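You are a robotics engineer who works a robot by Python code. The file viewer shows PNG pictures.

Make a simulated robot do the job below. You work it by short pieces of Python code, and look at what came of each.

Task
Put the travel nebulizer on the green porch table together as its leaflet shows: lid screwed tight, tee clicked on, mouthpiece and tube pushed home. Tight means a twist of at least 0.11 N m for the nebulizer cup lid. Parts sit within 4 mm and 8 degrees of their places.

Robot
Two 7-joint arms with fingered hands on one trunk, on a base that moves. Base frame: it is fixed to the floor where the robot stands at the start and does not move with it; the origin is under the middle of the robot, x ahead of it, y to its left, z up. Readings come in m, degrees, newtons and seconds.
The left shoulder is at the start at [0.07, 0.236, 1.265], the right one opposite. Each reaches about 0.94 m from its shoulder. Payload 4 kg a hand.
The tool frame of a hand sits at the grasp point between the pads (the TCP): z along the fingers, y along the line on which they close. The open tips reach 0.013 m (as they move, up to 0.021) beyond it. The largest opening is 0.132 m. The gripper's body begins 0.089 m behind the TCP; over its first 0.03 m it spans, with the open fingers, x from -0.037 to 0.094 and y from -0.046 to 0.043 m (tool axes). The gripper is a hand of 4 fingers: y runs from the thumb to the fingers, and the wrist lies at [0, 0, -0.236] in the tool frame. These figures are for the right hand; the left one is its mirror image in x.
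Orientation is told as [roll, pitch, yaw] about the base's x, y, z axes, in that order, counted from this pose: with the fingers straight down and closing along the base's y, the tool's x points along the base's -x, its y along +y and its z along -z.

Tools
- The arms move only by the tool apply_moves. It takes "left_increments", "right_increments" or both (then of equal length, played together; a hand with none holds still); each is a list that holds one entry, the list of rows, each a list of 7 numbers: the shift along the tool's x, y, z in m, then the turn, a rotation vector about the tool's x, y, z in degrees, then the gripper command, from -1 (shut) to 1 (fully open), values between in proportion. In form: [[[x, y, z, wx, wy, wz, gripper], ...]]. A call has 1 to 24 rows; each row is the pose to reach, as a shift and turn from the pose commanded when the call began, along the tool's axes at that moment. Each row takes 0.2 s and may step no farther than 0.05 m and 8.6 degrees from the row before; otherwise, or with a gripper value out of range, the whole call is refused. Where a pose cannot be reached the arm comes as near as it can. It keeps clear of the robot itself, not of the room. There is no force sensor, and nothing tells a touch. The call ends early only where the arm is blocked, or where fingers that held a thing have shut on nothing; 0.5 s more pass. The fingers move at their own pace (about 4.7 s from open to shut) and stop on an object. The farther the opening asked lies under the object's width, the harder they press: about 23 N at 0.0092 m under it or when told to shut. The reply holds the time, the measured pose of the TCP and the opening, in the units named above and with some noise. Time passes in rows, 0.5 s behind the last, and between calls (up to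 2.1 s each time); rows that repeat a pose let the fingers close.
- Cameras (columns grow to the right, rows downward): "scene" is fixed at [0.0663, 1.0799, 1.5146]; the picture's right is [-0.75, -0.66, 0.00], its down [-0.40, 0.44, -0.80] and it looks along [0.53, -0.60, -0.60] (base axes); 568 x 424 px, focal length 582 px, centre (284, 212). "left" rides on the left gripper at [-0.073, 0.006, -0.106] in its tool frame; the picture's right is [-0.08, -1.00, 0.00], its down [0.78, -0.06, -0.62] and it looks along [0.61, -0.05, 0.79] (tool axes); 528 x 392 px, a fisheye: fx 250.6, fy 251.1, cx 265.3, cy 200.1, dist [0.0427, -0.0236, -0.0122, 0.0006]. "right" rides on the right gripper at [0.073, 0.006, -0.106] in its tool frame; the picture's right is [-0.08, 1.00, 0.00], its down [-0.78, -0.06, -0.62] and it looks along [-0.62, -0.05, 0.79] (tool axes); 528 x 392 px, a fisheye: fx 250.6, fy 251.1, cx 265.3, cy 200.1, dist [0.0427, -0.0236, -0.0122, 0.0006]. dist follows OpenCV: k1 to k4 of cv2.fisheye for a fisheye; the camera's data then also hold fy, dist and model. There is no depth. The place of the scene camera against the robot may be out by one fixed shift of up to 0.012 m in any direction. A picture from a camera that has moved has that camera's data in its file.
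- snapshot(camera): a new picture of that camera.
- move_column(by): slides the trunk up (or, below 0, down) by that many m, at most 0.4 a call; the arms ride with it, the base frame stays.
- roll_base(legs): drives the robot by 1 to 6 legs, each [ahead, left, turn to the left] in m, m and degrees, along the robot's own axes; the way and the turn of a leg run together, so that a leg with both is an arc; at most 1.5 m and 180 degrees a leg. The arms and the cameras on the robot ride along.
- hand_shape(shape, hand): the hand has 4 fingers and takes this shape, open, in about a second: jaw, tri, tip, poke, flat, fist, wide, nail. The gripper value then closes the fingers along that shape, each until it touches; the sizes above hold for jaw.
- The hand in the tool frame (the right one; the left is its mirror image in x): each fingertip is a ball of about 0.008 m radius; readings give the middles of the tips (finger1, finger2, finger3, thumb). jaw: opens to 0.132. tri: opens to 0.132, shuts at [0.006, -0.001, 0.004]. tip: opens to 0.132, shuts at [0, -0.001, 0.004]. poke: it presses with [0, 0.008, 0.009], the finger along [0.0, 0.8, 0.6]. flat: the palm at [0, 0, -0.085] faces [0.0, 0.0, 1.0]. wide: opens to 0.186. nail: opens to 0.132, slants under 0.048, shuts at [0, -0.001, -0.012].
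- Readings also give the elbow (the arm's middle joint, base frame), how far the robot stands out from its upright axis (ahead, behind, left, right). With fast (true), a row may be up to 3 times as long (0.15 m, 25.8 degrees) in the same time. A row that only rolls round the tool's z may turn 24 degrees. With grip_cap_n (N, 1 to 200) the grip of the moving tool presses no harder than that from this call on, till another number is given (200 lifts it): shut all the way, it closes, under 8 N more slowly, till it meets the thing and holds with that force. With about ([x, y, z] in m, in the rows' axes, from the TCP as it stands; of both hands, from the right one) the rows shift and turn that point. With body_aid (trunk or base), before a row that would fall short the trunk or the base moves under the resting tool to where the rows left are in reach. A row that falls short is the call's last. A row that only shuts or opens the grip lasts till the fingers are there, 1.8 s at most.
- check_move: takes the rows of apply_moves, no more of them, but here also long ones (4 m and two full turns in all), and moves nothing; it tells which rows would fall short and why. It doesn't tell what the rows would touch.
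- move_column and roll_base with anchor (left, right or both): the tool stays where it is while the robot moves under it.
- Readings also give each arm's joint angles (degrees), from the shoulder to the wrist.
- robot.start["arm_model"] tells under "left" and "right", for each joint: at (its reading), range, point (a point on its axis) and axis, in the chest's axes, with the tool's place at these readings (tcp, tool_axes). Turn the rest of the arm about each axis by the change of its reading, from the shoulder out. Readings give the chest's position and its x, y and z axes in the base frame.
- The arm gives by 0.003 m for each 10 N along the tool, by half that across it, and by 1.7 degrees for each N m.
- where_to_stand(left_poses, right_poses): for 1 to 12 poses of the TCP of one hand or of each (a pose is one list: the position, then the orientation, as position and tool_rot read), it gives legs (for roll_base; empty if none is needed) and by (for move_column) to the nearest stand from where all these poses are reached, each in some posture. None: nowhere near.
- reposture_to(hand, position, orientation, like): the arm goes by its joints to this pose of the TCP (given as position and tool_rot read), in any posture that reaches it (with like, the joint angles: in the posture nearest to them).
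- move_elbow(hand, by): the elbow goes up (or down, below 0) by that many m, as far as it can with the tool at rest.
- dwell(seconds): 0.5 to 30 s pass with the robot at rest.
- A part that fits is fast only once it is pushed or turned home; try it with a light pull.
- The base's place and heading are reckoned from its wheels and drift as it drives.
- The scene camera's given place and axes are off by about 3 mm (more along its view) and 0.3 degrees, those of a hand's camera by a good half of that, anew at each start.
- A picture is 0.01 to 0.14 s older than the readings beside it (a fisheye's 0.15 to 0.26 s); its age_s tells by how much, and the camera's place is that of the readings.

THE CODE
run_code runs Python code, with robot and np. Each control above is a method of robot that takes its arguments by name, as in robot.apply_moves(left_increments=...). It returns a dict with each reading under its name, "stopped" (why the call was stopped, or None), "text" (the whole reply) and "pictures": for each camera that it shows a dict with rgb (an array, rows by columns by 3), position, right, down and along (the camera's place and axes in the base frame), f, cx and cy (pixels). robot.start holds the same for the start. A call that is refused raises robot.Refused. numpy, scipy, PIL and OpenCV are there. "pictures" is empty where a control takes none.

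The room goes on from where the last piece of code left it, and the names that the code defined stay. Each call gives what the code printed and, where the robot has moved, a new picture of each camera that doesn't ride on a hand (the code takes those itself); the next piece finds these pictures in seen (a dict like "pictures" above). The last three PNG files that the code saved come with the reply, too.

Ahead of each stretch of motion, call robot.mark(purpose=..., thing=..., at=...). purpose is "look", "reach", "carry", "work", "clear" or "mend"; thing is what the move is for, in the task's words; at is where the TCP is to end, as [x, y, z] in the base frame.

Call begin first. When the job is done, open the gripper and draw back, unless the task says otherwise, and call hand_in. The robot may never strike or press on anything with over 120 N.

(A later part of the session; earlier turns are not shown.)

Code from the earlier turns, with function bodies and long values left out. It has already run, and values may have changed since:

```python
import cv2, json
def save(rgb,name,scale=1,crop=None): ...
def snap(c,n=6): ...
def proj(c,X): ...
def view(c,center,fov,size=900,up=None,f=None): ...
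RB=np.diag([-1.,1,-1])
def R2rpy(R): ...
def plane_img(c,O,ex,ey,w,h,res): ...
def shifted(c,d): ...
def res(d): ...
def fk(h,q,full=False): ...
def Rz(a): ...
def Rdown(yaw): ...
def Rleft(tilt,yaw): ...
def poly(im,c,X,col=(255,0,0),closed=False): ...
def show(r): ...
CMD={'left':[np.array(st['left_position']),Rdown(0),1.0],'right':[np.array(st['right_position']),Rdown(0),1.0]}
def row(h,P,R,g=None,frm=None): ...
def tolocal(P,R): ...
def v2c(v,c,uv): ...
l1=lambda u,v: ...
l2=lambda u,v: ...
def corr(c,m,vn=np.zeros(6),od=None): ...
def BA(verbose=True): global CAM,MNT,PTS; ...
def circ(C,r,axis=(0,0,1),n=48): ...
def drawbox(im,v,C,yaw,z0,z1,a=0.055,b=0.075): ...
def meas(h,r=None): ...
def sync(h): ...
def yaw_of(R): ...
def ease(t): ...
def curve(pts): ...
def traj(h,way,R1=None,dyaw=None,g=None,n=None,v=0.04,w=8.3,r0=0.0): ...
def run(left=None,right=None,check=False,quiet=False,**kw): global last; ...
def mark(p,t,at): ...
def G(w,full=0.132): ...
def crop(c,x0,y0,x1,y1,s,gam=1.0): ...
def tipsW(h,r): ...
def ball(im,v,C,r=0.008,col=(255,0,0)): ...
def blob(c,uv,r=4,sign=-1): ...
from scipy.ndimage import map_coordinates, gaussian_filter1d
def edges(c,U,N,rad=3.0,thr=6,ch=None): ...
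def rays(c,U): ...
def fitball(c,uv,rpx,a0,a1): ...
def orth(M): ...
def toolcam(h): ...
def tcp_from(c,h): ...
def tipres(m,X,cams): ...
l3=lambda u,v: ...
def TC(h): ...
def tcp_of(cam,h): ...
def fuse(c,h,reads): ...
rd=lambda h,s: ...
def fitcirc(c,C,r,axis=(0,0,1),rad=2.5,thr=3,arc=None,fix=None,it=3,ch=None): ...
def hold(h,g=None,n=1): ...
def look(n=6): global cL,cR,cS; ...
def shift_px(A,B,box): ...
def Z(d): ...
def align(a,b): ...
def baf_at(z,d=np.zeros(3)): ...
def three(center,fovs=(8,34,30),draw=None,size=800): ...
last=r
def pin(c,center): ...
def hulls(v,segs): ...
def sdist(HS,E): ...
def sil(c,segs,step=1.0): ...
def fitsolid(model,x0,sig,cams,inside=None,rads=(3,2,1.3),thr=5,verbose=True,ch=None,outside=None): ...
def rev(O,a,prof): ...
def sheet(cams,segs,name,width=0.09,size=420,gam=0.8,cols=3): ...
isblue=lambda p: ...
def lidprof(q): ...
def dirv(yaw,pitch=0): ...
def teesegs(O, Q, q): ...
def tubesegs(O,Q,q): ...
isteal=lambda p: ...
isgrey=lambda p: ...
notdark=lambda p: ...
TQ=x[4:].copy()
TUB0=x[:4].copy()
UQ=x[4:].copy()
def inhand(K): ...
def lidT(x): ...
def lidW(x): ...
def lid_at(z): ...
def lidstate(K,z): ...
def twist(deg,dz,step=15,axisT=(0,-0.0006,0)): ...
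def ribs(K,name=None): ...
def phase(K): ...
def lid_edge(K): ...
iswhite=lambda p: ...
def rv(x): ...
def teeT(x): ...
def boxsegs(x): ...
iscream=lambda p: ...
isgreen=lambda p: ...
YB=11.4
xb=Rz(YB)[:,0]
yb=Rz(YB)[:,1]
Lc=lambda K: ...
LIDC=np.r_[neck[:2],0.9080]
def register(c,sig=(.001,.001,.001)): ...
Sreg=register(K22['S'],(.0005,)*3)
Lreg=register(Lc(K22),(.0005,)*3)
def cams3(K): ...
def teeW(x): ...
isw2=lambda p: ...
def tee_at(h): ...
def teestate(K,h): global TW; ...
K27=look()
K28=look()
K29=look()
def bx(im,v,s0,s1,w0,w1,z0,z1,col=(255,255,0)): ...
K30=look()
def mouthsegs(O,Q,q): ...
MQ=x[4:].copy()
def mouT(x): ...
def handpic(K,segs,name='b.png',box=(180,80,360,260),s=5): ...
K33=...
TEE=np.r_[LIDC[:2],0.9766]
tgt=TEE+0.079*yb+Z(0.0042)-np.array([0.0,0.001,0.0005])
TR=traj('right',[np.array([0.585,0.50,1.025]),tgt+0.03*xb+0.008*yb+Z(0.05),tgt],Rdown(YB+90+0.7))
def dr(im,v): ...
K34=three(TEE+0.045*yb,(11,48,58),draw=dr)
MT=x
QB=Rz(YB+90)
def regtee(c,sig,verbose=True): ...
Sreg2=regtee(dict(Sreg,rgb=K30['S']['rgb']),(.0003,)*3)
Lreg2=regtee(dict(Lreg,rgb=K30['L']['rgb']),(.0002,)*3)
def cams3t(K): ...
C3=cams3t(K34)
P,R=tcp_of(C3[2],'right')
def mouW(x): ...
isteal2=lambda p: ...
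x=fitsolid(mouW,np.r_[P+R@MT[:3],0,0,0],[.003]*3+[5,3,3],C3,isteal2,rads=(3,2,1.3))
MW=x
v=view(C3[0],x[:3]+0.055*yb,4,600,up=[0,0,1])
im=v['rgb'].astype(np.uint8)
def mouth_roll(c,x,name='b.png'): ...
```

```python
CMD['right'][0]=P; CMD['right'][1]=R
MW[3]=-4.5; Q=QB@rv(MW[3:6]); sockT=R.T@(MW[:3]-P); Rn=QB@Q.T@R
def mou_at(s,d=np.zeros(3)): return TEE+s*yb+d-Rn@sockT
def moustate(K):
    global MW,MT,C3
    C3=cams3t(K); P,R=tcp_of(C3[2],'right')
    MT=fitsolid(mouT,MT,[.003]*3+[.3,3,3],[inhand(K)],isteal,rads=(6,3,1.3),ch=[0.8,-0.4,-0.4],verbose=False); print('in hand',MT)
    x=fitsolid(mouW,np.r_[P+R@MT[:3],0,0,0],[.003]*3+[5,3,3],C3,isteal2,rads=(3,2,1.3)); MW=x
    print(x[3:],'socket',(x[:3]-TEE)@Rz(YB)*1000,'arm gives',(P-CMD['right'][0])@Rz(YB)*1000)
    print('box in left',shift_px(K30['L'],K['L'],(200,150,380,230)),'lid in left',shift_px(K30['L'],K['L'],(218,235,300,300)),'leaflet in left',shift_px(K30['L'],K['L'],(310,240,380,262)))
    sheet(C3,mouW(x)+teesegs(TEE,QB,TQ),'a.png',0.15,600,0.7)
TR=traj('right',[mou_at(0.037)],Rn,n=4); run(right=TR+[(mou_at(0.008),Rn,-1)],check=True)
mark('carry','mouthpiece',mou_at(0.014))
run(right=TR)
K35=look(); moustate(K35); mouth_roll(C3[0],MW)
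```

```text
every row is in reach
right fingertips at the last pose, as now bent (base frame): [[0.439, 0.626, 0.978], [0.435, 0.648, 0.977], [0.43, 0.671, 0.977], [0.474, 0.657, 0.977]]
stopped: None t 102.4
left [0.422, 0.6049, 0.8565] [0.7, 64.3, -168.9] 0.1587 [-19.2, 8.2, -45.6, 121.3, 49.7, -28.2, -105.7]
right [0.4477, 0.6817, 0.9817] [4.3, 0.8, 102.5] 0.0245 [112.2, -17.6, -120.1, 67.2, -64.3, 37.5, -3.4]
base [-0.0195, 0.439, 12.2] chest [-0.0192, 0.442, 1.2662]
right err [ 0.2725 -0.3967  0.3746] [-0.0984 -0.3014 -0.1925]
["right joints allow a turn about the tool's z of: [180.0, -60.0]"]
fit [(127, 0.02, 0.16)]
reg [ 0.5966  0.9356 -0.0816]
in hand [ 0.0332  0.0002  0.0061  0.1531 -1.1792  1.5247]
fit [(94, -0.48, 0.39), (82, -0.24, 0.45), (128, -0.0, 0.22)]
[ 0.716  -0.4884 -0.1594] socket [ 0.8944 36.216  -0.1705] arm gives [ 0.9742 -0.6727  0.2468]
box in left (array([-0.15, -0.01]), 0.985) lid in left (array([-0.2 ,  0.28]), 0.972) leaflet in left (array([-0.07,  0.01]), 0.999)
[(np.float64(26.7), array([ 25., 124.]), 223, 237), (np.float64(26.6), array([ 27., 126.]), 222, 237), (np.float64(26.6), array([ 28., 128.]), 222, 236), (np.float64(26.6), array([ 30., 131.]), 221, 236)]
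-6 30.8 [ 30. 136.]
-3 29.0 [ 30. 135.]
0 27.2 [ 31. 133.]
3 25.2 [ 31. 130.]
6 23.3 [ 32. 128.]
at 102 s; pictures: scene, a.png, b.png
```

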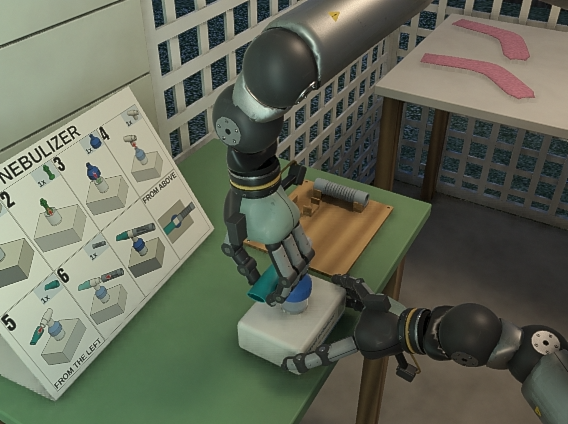

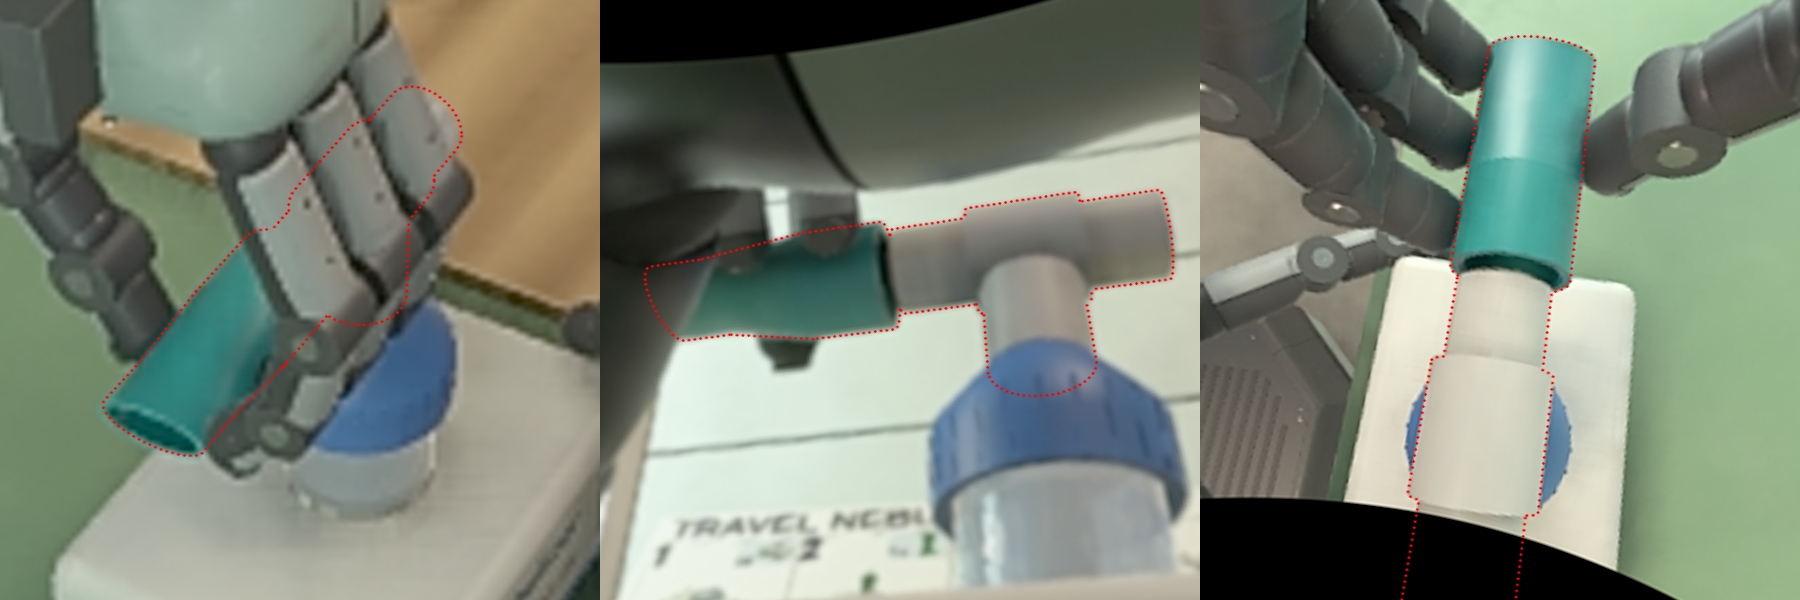

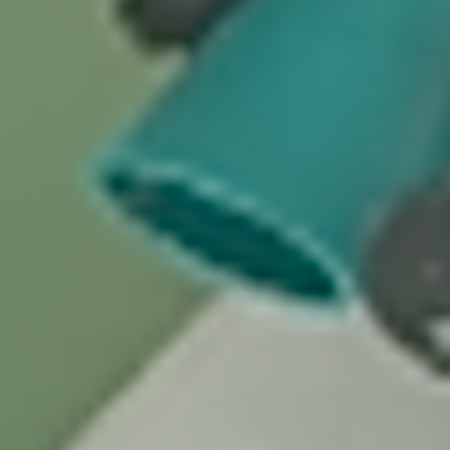

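```python
d=-0.0009*xb+Z(0.0002)
mark('work','mouthpiece',mou_at(0.014,d))
run(right=[(mou_at(s,d),Rn,-1) for s in(0.0355,0.033,0.029,0.025,0.021,0.0175,0.015,0.0135)])
K36=look(); moustate(K36); print(last['right_fingertips'])
```

```text
stopped: None t 104.1
left [0.422, 0.6049, 0.8565] [0.7, 64.3, -168.8] 0.1587 [-19.2, 8.2, -45.6, 121.3, 49.7, -28.2, -105.7]
right [0.4519, 0.6584, 0.9823] [4.3, 0.8, 102.6] 0.0244 [112.6, -13.1, -119.0, 72.8, -64.1, 35.1, -2.9]
base [-0.0195, 0.439, 12.2] chest [-0.0192, 0.4422, 1.2662]
right err [ 0.7098 -0.4825  0.7746] [-0.0981 -0.3015 -0.0925]
["right joints allow a turn about the tool's z of: [180.0, -100.0]"]
fit [(121, 0.05, 0.15)]
reg [-0.1644  1.2078 -0.0542]
in hand [ 0.0323  0.0002  0.0061  0.1874 -0.4069  1.6575]
fit [(101, -0.55, 0.68), (98, 0.05, 0.45), (117, 0.01, 0.23)]
[-1.1653 -0.1354  0.0218] socket [ 0.1305 14.0421  0.3197] arm gives [0.9383 0.4251 0.3143]
box in left (array([-0.25, -0.06]), 0.986) lid in left (array([-0.22,  0.24]), 0.974) leaflet in left (array([-0.02,  0.05]), 0.999)
[[0.0227, 0.0201, 0.0047], [0.0, 0.0191, 0.0066], [-0.0233, 0.0189, 0.0051], [0.0003, -0.021, 0.0032]]
at 104 s; pictures: scene, a.png
```

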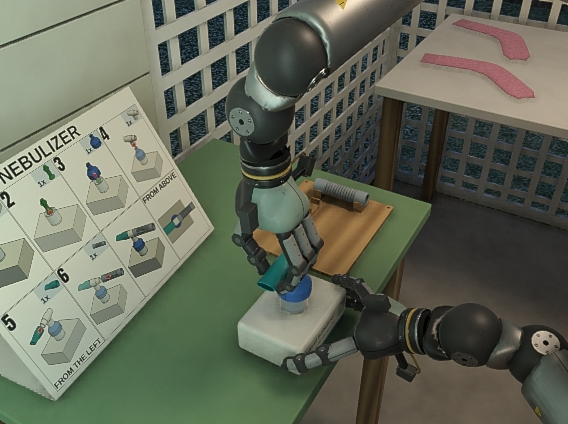

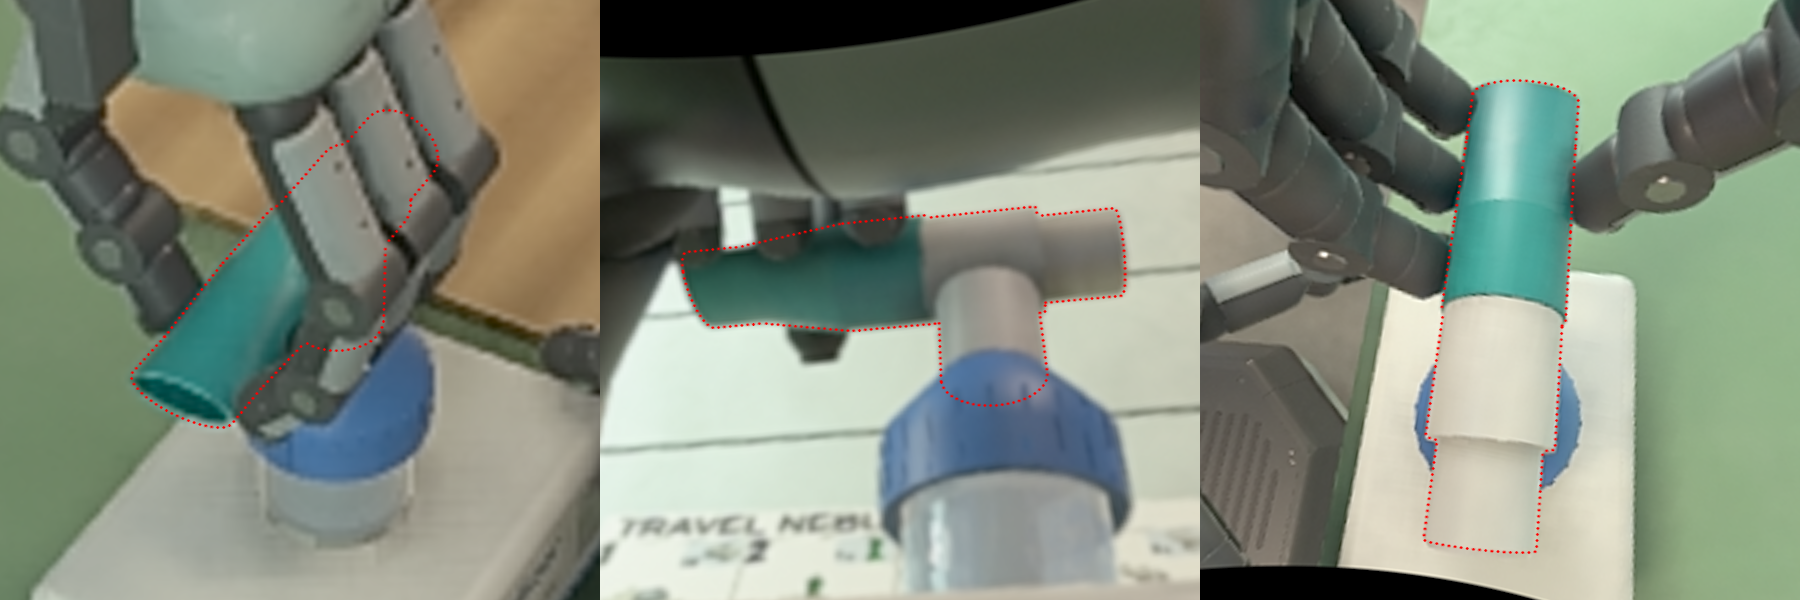

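```python
run(right=[(mou_at(s,d),Rn,-1) for s in(0.0125,0.0117)],quiet=True)
K37=look(); moustate(K37)
run(right=[(mou_at(s,d),Rn,-1) for s in(0.014,0.0162)],quiet=True)
K38=look(); moustate(K38)
save(np.hstack([crop(k['R'],205,10,315,150,4)['rgb'] for k in (K36,K37,K38)]),'b.png')
save(np.hstack([255*(view(Lc(k),TEE+0.01*yb,22,460,up=[0,0,1])['rgb']/255)**.7 for k in (K36,K37,K38)]),'c.png')
```

```text
fit [(117, 0.04, 0.16)]
reg [-0.1179  0.8923 -0.0012]
in hand [ 0.0321  0.0001  0.0059  0.2193 -0.1811  1.6126]
fit [(97, -0.44, 0.55), (105, -0.02, 0.42), (114, 0.0, 0.23)]
[-1.1088 -0.2328  0.1292] socket [ 0.1375 13.565   0.3994] arm gives [0.8433 1.6962 0.3914]
box in left (array([-0.34, -0.06]), 0.986) lid in left (array([-0.3 ,  0.23]), 0.973) leaflet in left (array([-0.05,  0.05]), 0.999)
fit [(125, 0.06, 0.16)]
reg [ 0.4573 -0.1988 -0.361 ]
in hand [0.0323 0.0001 0.0057 0.2509 0.0763 1.6632]
fit [(93, -0.29, 0.47), (95, 0.04, 0.43), (117, -0.01, 0.22)]
[-0.8001  0.0909 -0.0199] socket [ 0.3722 14.0333  0.0014] arm gives [ 1.0768 -2.0699 -0.4219]
box in left (array([-0.15, -0.09]), 0.987) lid in left (array([-0.16,  0.21]), 0.976) leaflet in left (array([-0.01,  0.  ]), 1.0)
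at 106 s; pictures: scene, a.png, b.png, c.png
```

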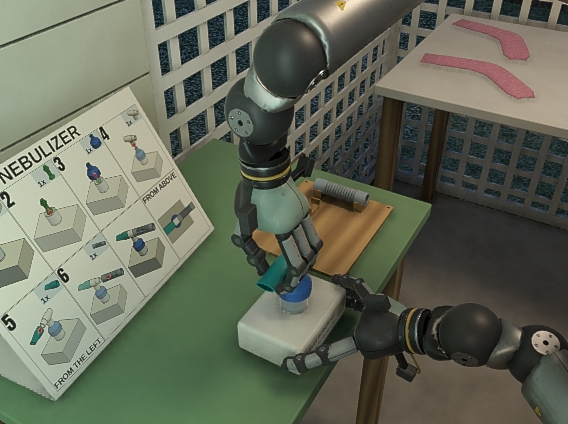

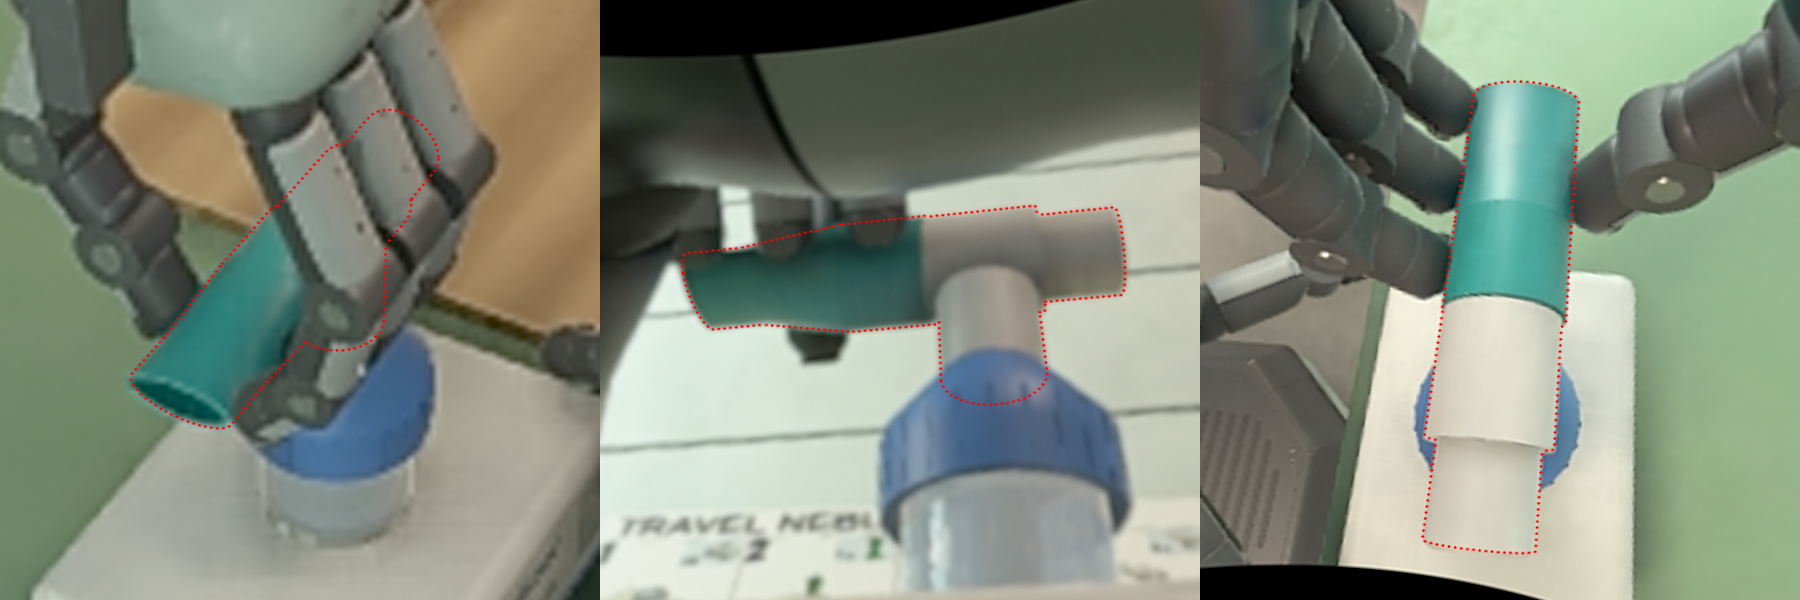

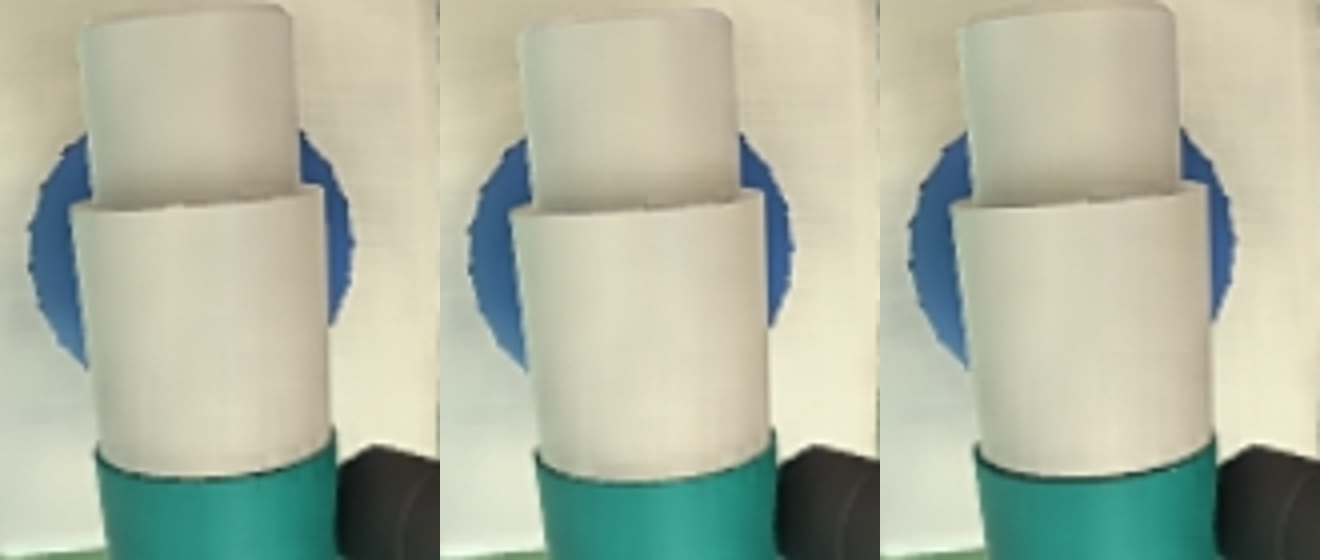

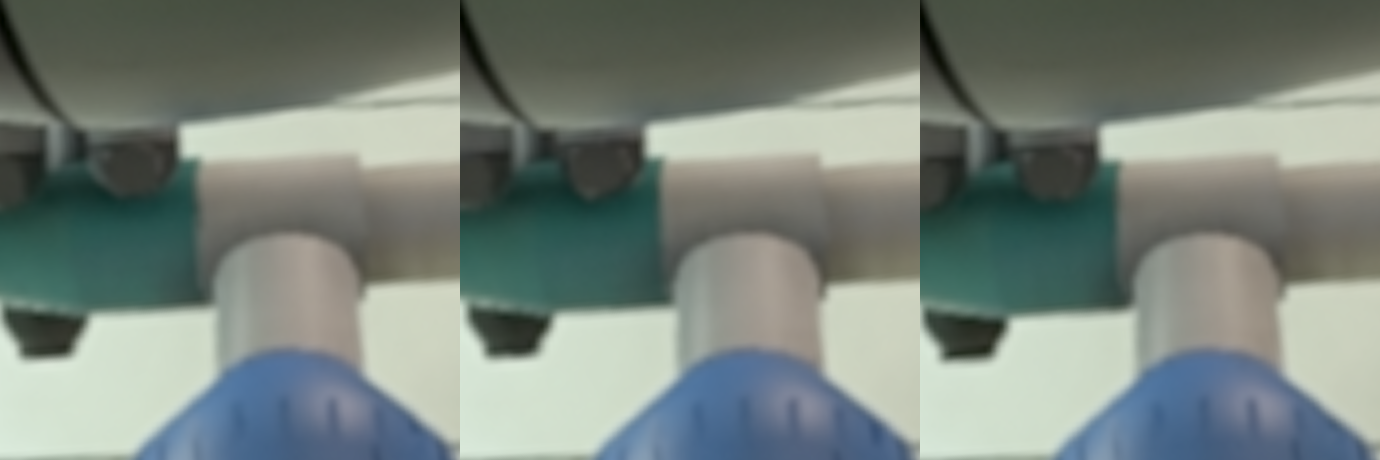

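```python
p=mou_at(0.0145,d)
mark('clear','mouthpiece',p+Z(0.05))
run(right=[(p,Rn,-1),(p,Rn,G(0.043))],quiet=True)
K39=look(); moustate_ok=True; C3=cams3t(K39); P,R=tcp_of(C3[2],'right'); print(last['right_gripper_width'],(P-CMD['right'][0])@Rz(YB)*1000)
CMD['right'][0]=P; CMD['right'][1]=R
tc=TUB0[:3]+dirv(TUB0[3])*UQ[2]/2; tgt=tc+Z(0.038)
TR=traj('right',[np.r_[p[:2],1.06],np.r_[tgt[:2],0.99],tgt],Rdown(TUB0[3]),r0=0.17)
print(len(TR),[(((a-TEE)@Rz(YB))*1000).round().tolist() for a,b_,g in TR[:8]]); run(right=TR,check=True)
mark('reach','tube',tgt)
run(right=TR)
K40=look(); P,R=tcp_of(K40['R'],'right')
x=fitsolid(lambda x:tubesegs(x[:3],Rz(x[3]),UQ),TUB0,[.003,.003,.001,3],[K40['R']],isgrey,rads=(5,2,1.3),ch=[0.7,0,-0.7],outside=notdark); print(x,TUB0,P); UX=x
x=fitsolid(mouW,MW,[.002]*3+[3,3,3],[dict(Sreg2,rgb=K40['S']['rgb']),dict(Lreg2,rgb=K40['L']['rgb'])],isteal2,rads=(2.5,1.5,1.2)); print('mouthpiece',x[3:],(x[:3]-TEE)@Rz(YB)*1000)
save(cL['rgb'][::-1,::-1],'a.png',2); save(cR['rgb'],'b.png',2); save(cS['rgb'],'c.png',5,(200,120,400,330))
```

```text
fit [(124, -0.01, 0.18)]
reg [0.1807 1.2011 0.0905]
0.0431 [ 1.6092 -2.1144  0.329 ]
19 [[0.0, 46.0, 18.0], [-0.0, 47.0, 36.0], [-0.0, 46.0, 59.0], [4.0, 27.0, 75.0], [10.0, -2.0, 74.0], [17.0, -34.0, 68.0], [24.0, -68.0, 62.0], [32.0, -104.0, 56.0]]
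every row is in reach
right fingertips at the last pose, as now bent (base frame): [[0.582, 0.323, 0.885], [0.604, 0.328, 0.884], [0.627, 0.332, 0.885], [0.617, 0.269, 0.887]]
stopped: None t 112.1
left [0.422, 0.6048, 0.8565] [0.7, 64.4, -168.9] 0.1586 [-19.2, 8.4, -45.4, 121.3, 49.4, -28.2, -105.3]
right [0.6118, 0.2994, 0.8895] [0.1, 0.3, 12.2] 0.0433 [102.5, 35.9, -123.3, 85.0, -65.2, 12.5, 49.1]
base [-0.0195, 0.439, 12.2] chest [-0.018, 0.4395, 1.2653]
right err [1.5088 1.3912 0.0282] [0.0354 0.3142 0.3927]
["right joints allow a turn about the tool's z of: [130.0, -230.0]"]
fit [(179, 0.18, 0.35)]
[ 0.5563  0.2883  0.8509 11.729 ] [ 0.5566  0.2868  0.8515 11.807 ] [0.6108 0.299  0.89  ]
fit [(166, -0.47, 0.53), (163, -0.18, 0.21)]
mouthpiece [-2.8907  2.0038 -0.3813] [ 0.0234 14.8864  0.1747]
at 112 s; pictures: scene, a.png, b.png, c.png
```

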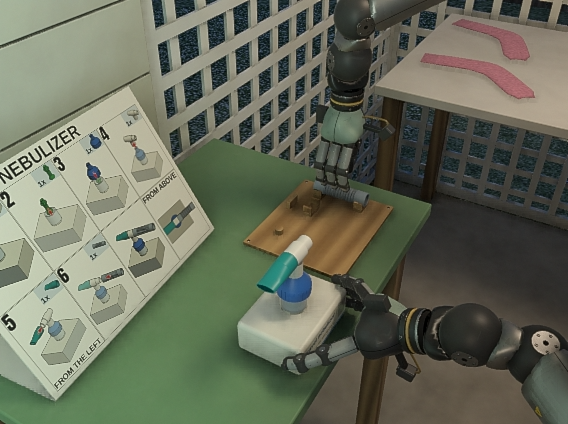

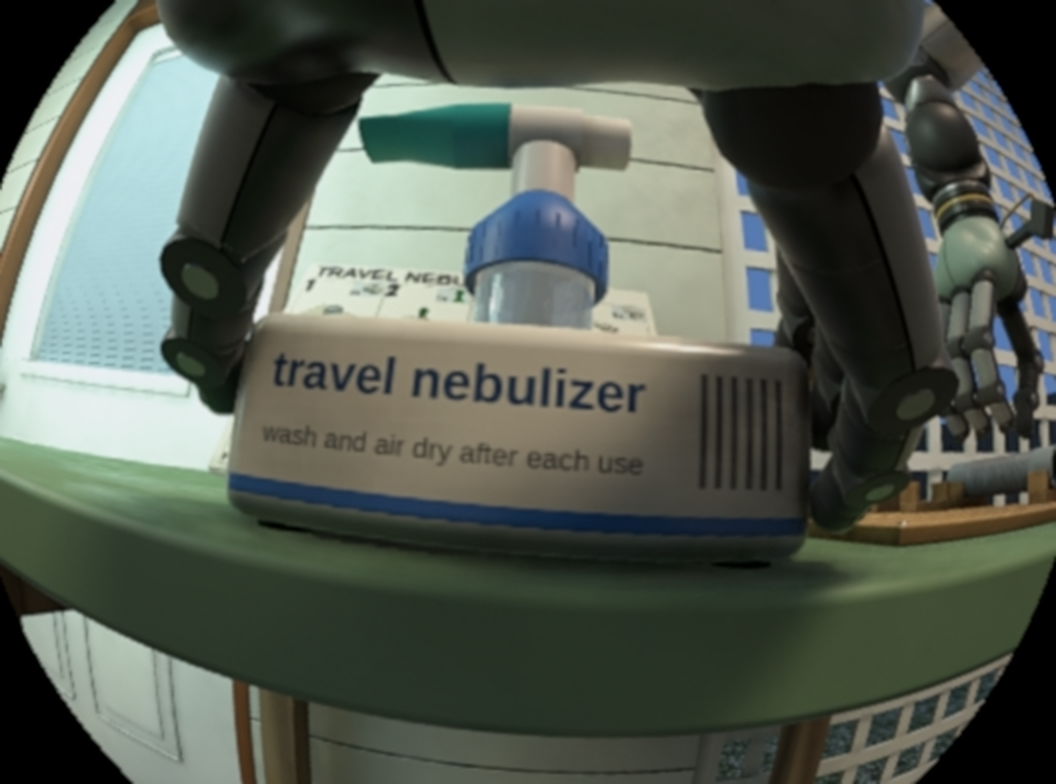

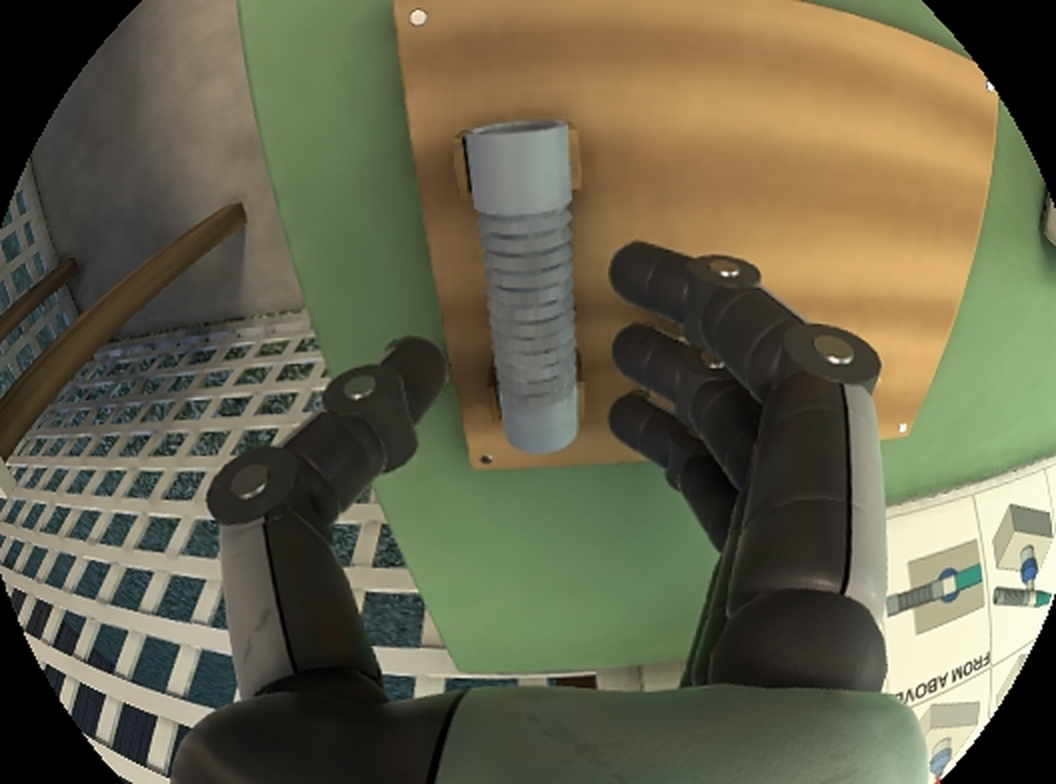

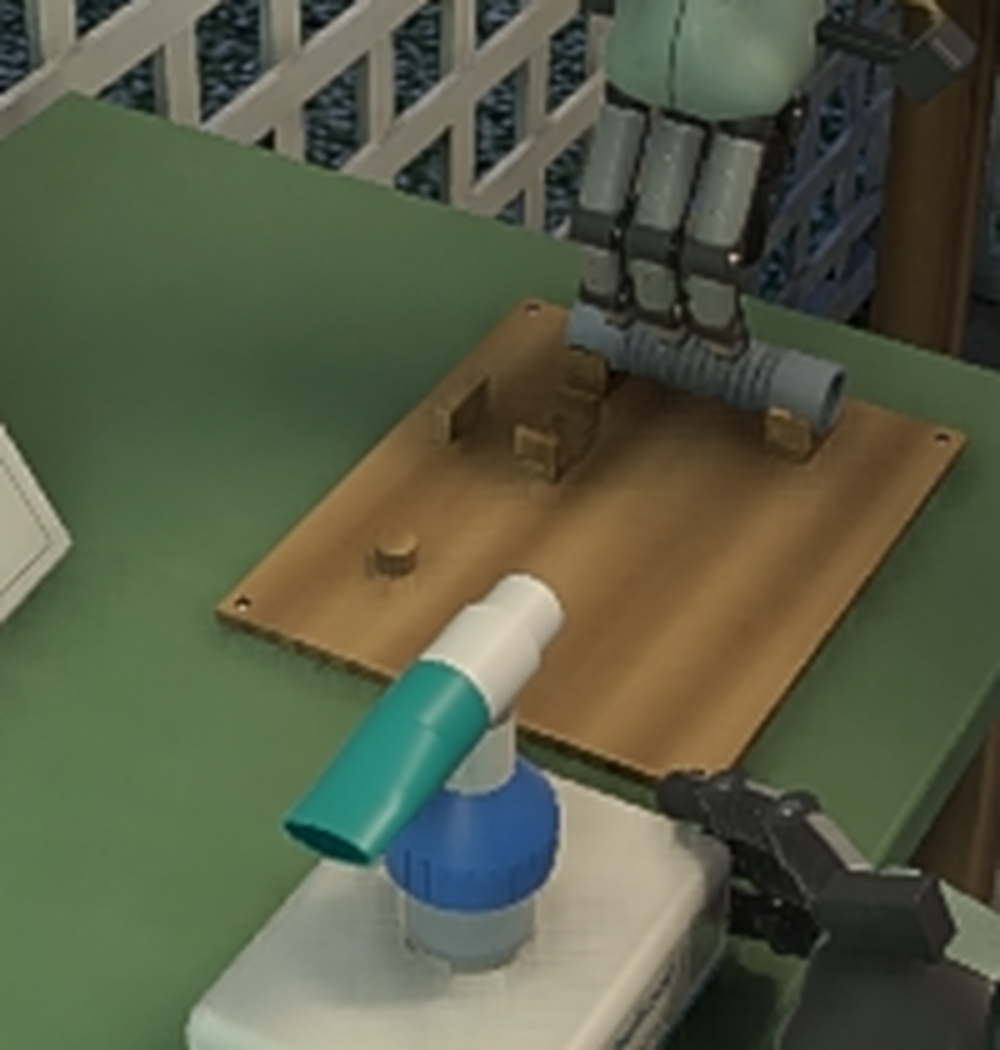

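```python
def sidemap(c,y0=0.085,y1=-0.045,res=0.0001,h=0.028):
    """image on the plane through the tee's axis that faces the camera"""
    n=c['position']-TEE; n-=yb*(n@yb); n/=np.linalg.norm(n); dn=np.cross(n,yb); dn*=-np.sign(dn[2]) if abs(dn[2])>0.2 else -np.sign(dn@xb)
    return plane_img(c,TEE+y0*yb-h*0.7*dn,-yb,dn,y0-y1,1.4*h,res)
def prof(im,cols,r0,r1):
    g=im[r0:r1,cols[0]:cols[1],0].mean(1); dd=np.abs(gaussian_filter1d(g,4,order=1)); i=dd.argmax(); lo=max(i-14,0); w=dd[lo:i+15]; return round((r0+(w*np.arange(lo,lo+len(w))).sum()/w.sum())/10,2)
ims=[]
for nm,K in[('36',K36),('37',K37),('38',K38),('39',K39),('40',K40)]:
    im=sidemap(dict(Lreg2,rgb=K['L']['rgb'])); ims.append(im)
    s_=K['st']; print(nm,'lower edge',[prof(im,c_,250,390) for c_ in[(120,200),(300,380),(600,680),(1050,1150)]],'tip',prof(im.transpose(1,0,2),(200,270),40,160),'joint',prof(im.transpose(1,0,2),(150,220),640,760),'tee end',prof(im.transpose(1,0,2),(150,250),1140,1290),'tcp',(np.array(s_['right_position'])-TEE)@Rz(YB)*1000,s_['right_joint angles'],s_['chest position'])
save(255*(np.vstack([ims[1],ims[2],ims[4]])/255)**.7,'a.png')
mouth_roll(dict(Sreg2,rgb=K40['S']['rgb']),x)
save(np.vstack([sidemap(dict(Sreg2,rgb=K['S']['rgb']),0.095) for K in(K37,K38,K40)]),'c.png')
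```

```text
36 lower edge [np.float64(29.02), np.float64(29.34), np.float64(33.12), np.float64(30.23)] tip 6.65 joint 69.07 tee end 119.92 tcp [-0.418  46.5172  5.7   ] [112.6, -13.1, -119.0, 72.8, -64.1, 35.1, -2.9] [-0.0192, 0.4422, 1.2662]
37 lower edge [np.float64(28.92), np.float64(29.28), np.float64(33.11), np.float64(30.28)] tip 7.63 joint 69.66 tee end 120.21 tcp [-0.4575 46.3212  5.7   ] [112.6, -12.9, -118.9, 73.0, -64.1, 34.9, -2.9] [-0.0191, 0.4417, 1.2659]
38 lower edge [np.float64(29.68), np.float64(29.86), np.float64(33.64), np.float64(30.23)] tip 6.65 joint 68.92 tee end 119.9 tcp [-0.3769 47.7331  5.1   ] [112.5, -13.5, -119.1, 72.2, -64.3, 35.2, -3.0] [-0.0184, 0.4408, 1.266]
39 lower edge [np.float64(30.92), np.float64(31.37), np.float64(33.31), np.float64(30.23)] tip 5.73 joint 69.09 tee end 119.91 tcp [ 0.4041 45.5354  4.8   ] [112.6, -13.2, -119.1, 72.5, -64.3, 35.2, -3.1] [-0.0184, 0.4408, 1.266]
40 lower edge [np.float64(31.01), np.float64(31.81), np.float64(33.6), np.float64(30.48)] tip 5.63 joint 69.01 tee end 119.9 tcp [  85.3684 -337.0055  -87.1   ] [102.5, 35.9, -123.3, 85.0, -65.2, 12.5, 49.1] [-0.018, 0.4395, 1.2653]
[(np.float64(24.9), array([ 26., 122.]), 223, 230), (np.float64(24.9), array([ 28., 125.]), 223, 230), (np.float64(24.9), array([ 29., 128.]), 223, 230), (np.float64(24.9), array([ 31., 130.]), 223, 230)]
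-6 29.6 [ 29. 134.]
-3 27.8 [ 29. 132.]
0 25.9 [ 29. 130.]
3 24.0 [ 30. 128.]
6 22.0 [ 31. 126.]
at 112 s; pictures: a.png, b.png, c.png
```

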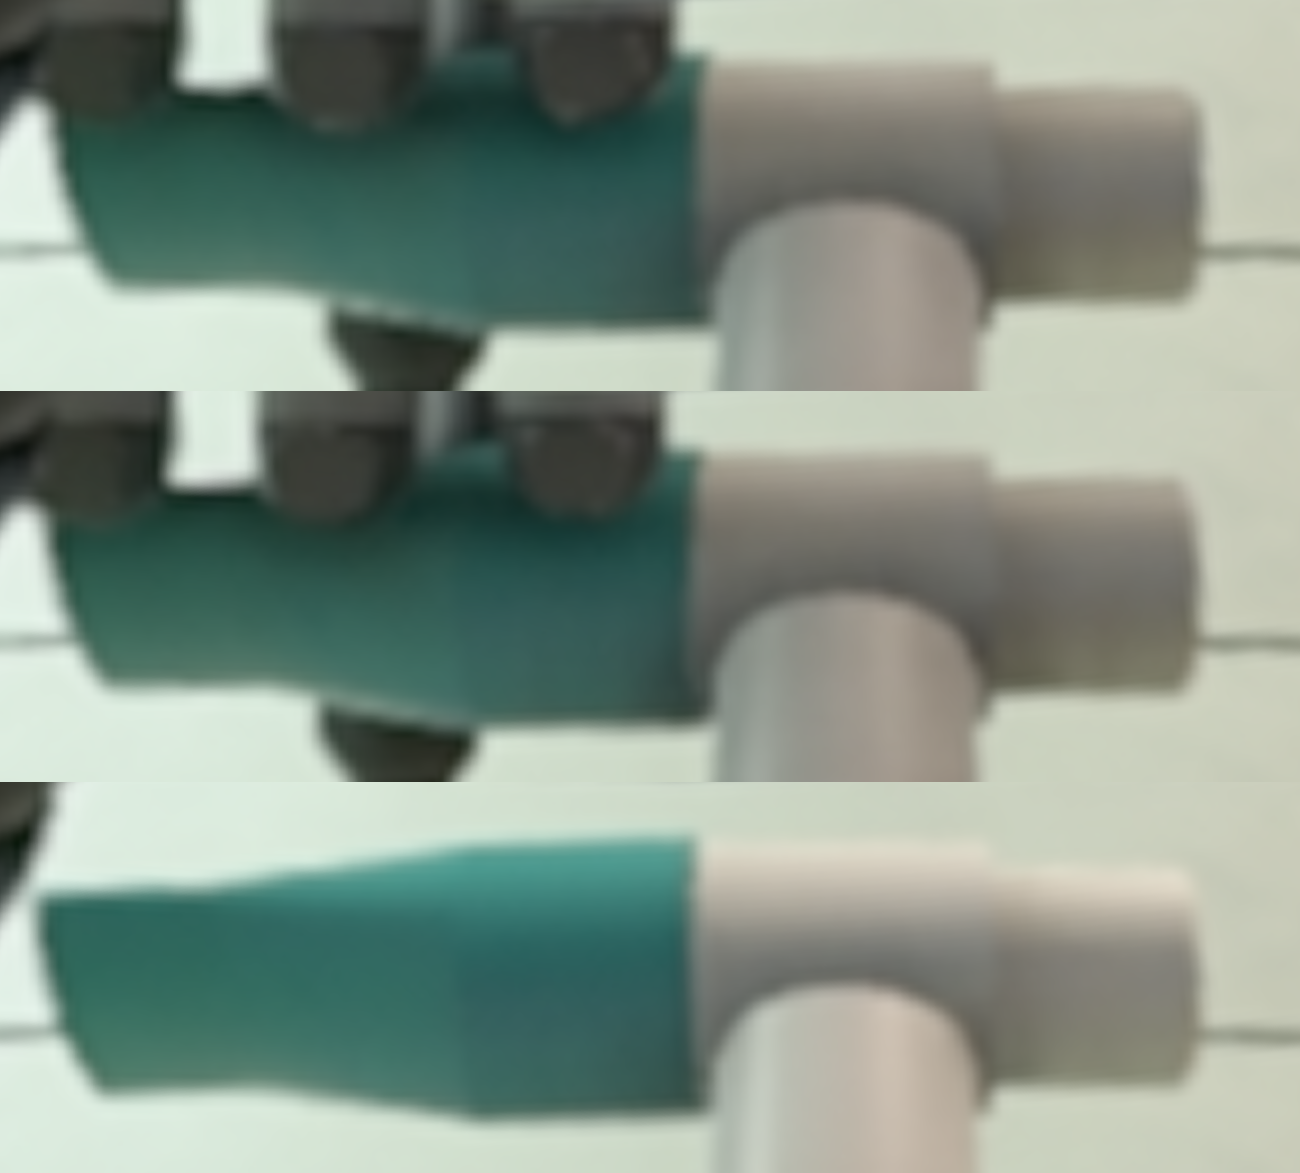

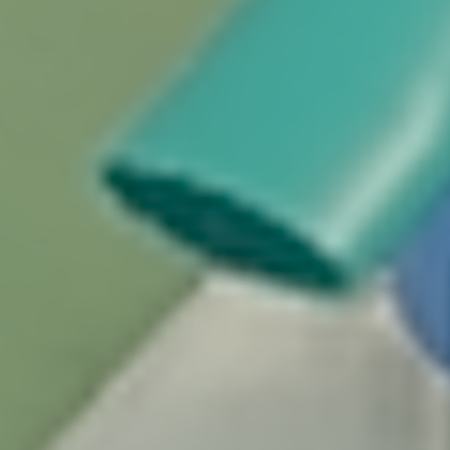

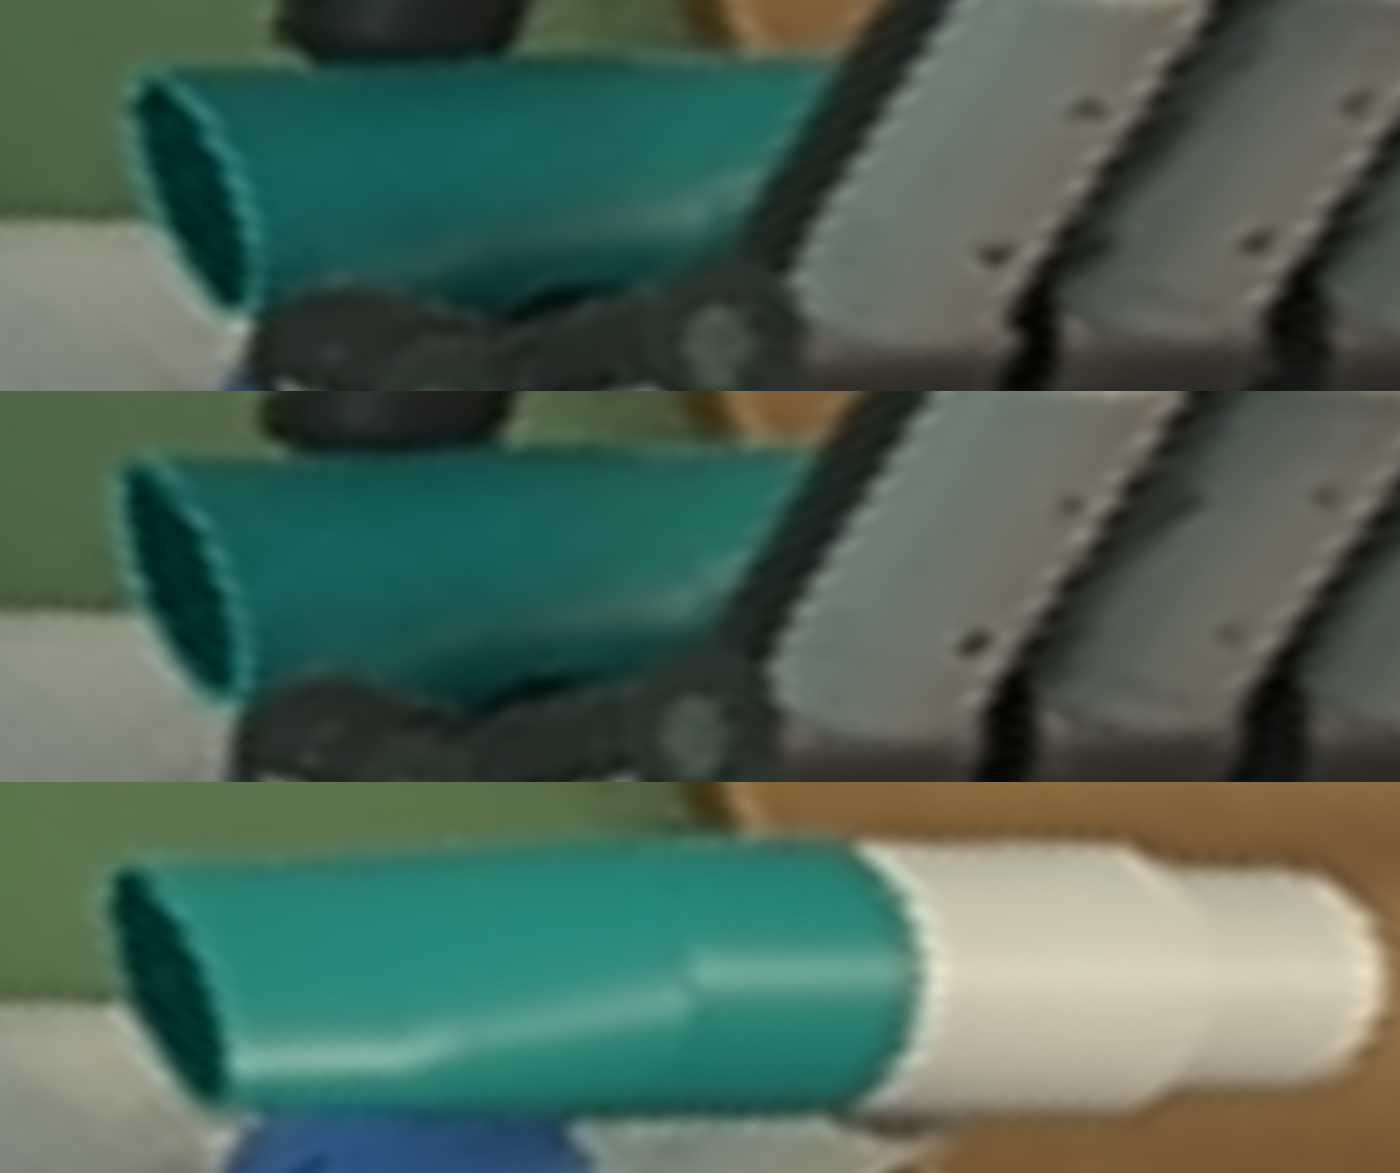

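```python
for nm,K in[('27',K27),('28',K28),('29',K29),('30',K30),('34',K34),('35',K35),('36',K36),('37',K37),('38',K38),('39',K39),('40',K40)]:
    im=sidemap(dict(Lreg2,rgb=K['L']['rgb'])); s_=K['st']
    Pk=fk('right',s_['right_joint angles'])[0]; Pk=Rz(12.63)@Pk+[-0.0188,0.441,1.265]
    print(nm,'tee lower',prof(im,(1050,1150),250,390),'upper',prof(im,(1050,1150),60,130),'end',prof(im.transpose(1,0,2),(150,230),1140,1290),'stem',prof(im.transpose(1,0,2),(350,385),680,780),prof(im.transpose(1,0,2),(350,385),930,1030),'fk',(Pk-TEE)@Rz(YB)*1000,'tcp',(tcp_of(K['R'],'right')[0]-TEE)@Rz(YB)*1000,s_['right_tool_rot'],s_['trunk travel left (down, up)'])
print('palm in scene 27->28',shift_px(K27['S'],K28['S'],(270,150,325,205)),'28->29',shift_px(K28['S'],K29['S'],(270,150,325,205)))
print('wrist in scene 27->28',shift_px(K27['S'],K28['S'],(270,70,325,135)),'28->29',shift_px(K28['S'],K29['S'],(270,70,325,135)))
for a,b_ in[(K36,K37),(K37,K38),(K38,K39)]: print('palm',shift_px(a['S'],b_['S'],(240,185,305,240)),'wrist',shift_px(a['S'],b_['S'],(228,95,290,160)))
X=TEE+Z(.12); print(proj(Sreg2,X+Z(.001))-proj(Sreg2,X),proj(Sreg2,X+.001*yb)-proj(Sreg2,X))
```

```text
27 tee lower 30.42 upper 7.88 end 119.78 stem 71.36 97.6 fk [-0.4505 -2.3675  5.286 ] tcp [ 0.6777 -0.8239  3.7364] [-0.9, 0.6, 101.4] [-0.745, 0.195]
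28 tee lower 30.27 upper 7.18 end 119.82 stem 71.48 97.65 fk [-1.7292 -2.786   6.2341] tcp [ 0.3242 -0.7812  3.8409] [-0.7, 0.8, 101.5] [-0.745, 0.195]
29 tee lower 30.14 upper 7.07 end 119.98 stem 76.87 97.63 fk [-1.2365 -2.777   6.9983] tcp [ 1.6234 -2.0013  5.1637] [-0.7, 0.8, 101.5] [-0.745, 0.195]
30 tee lower 30.19 upper 11.59 end 119.93 stem 74.2 97.72 fk [ 139.6553 -279.415   -88.3408] tcp [ 141.3578 -279.4632  -91.7678] [0.3, 0.1, 11.9] [-0.745, 0.195]
34 tee lower 30.22 upper 8.67 end 119.99 stem 71.31 97.73 fk [-3.0723 77.9584  5.8632] tcp [-0.9985 79.6155  2.6857] [0.0, -0.2, 102.1] [-0.745, 0.195]
35 tee lower 30.19 upper 8.67 end 120.02 stem 71.31 97.73 fk [-1.0556 67.7853  7.3235] tcp [ 0.086  69.1586  5.0537] [4.3, 0.8, 102.5] [-0.745, 0.195]
36 tee lower 30.23 upper 8.72 end 119.97 stem 71.35 97.75 fk [-2.5843 44.8419  7.5842] tcp [-0.1576 46.3392  5.2938] [4.3, 0.8, 102.6] [-0.745, 0.195]
37 tee lower 30.28 upper 8.73 end 120.22 stem 71.6 97.88 fk [-2.2683 44.2338  7.784 ] tcp [-0.2359 46.1287  5.3179] [4.4, 0.7, 102.7] [-0.745, 0.195]
38 tee lower 30.23 upper 8.7 end 119.9 stem 71.29 97.7 fk [-1.5822 46.0889  7.2984] tcp [-0.3506 48.0459  4.8645] [4.3, 0.8, 102.5] [-0.745, 0.195]
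39 tee lower 30.23 upper 8.71 end 119.91 stem 71.2 97.73 fk [-1.3123 44.1367  7.8928] tcp [ 0.1763 44.8744  5.1638] [4.3, 0.8, 102.5] [-0.745, 0.195]
40 tee lower 30.48 upper 11.7 end 119.88 stem 71.09 97.75 fk [  82.4517 -337.3165  -85.1538] tcp [  84.3285 -337.2318  -86.5737] [0.1, 0.3, 12.2] [-0.745, 0.195]
palm in scene 27->28 (array([-0.6 , -0.87]), 0.986) 28->29 (array([-0.27, -0.79]), 0.985)
wrist in scene 27->28 (array([-0.64, -0.72]), 0.978) 28->29 (array([-0.22, -0.77]), 0.987)
palm (array([ 0.14, -0.17]), 0.996) wrist (array([ 0.12, -0.18]), 0.989)
palm (array([-0.8 ,  0.94]), 0.994) wrist (array([-1.03,  1.28]), 0.983)
palm (array([ 0.43, -1.59]), 0.966) wrist (array([ 0.47, -1.38]), 0.984)
[ 0.0111 -0.6557] [-0.3864  0.3785]
at 112 s; pictures: none, as the robot has not moved
```

```python
P,R=tcp_of(K40['R'],'right'); CMD['right'][0]=P; CMD['right'][1]=R
Rm=QB@rv([3.8,0,0.8])@RB
tg=TEE+0.0485*yb+Z(0.0035); pre=tg+Z(0.03)+0.002*xb
TR=traj('right',[P+Z(0.10),tg+Z(0.08)-0.02*yb,pre],Rm)
print(len(TR),[(((a-TEE)@Rz(YB))*1000).round().tolist()+[round(yaw_of(b_))] for a,b_,g in TR]); run(right=TR,check=True)
mark('mend','mouthpiece',tg)
run(right=TR)
K41=look(); C3=cams3t(K41); P,R=tcp_of(C3[2],'right')
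x=fitsolid(mouW,MW,[.002]*3+[3,3,3],C3,isteal2,rads=(3,2,1.2)); print('mouthpiece',x[3:],(x[:3]-TEE)@Rz(YB)*1000,(P-TEE)@Rz(YB)*1000); MW=x
sheet(C3,mouW(x)+teesegs(TEE,QB,TQ),'a.png',0.15,600,0.7); save(sidemap(C3[2],0.095),'b.png')
```

```text
17 [[84.0, -337.0, -73.0, 16], [84.0, -337.0, -53.0, 21], [84.0, -337.0, -28.0, 26], [82.0, -328.0, 0.0, 31], [76.0, -302.0, 19.0, 36], [68.0, -268.0, 27.0, 42], [60.0, -231.0, 34.0, 48], [51.0, -194.0, 41.0, 54], [42.0, -155.0, 48.0, 60], [34.0, -118.0, 55.0, 66], [25.0, -81.0, 63.0, 72], [17.0, -46.0, 69.0, 78], [10.0, -14.0, 75.0, 84], [4.0, 14.0, 76.0, 89], [1.0, 36.0, 65.0, 94], [1.0, 43.0, 46.0, 98], [2.0, 48.0, 33.0, 102]]
every row is in reach
right fingertips at the last pose, as now bent (base frame): [[0.43, 0.633, 1.005], [0.424, 0.655, 1.004], [0.42, 0.678, 1.005], [0.484, 0.668, 1.003]]
stopped: None t 116.7
left [0.4217, 0.6051, 0.8567] [0.8, 64.2, -168.9] 0.157 [-19.2, 8.2, -45.5, 121.5, 49.7, -28.3, -105.7]
right [0.4531, 0.6625, 1.007] [3.9, 0.1, 101.8] 0.0433 [115.0, -12.5, -117.4, 72.9, -65.4, 36.4, -2.6]
base [-0.0195, 0.439, 12.2] chest [-0.0188, 0.4405, 1.265]
right err [-0.7784  1.6784 -3.1   ] [-0.1446  0.0716 -0.3995]
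["right joints allow a turn about the tool's z of: [180.0, -100.0]"]
fit [(124, 0.05, 0.21)]
reg [ 0.2329  0.06   -0.0331]
fit [(119, -0.45, 0.37), (165, -0.16, 0.34), (143, 0.02, 0.23)]
mouthpiece [-2.0074  2.3244  0.104 ] [ 0.1449 14.4128  0.1987] [ 1.8843 49.6654 30.7592]
at 117 s; pictures: scene, a.png, b.png
```

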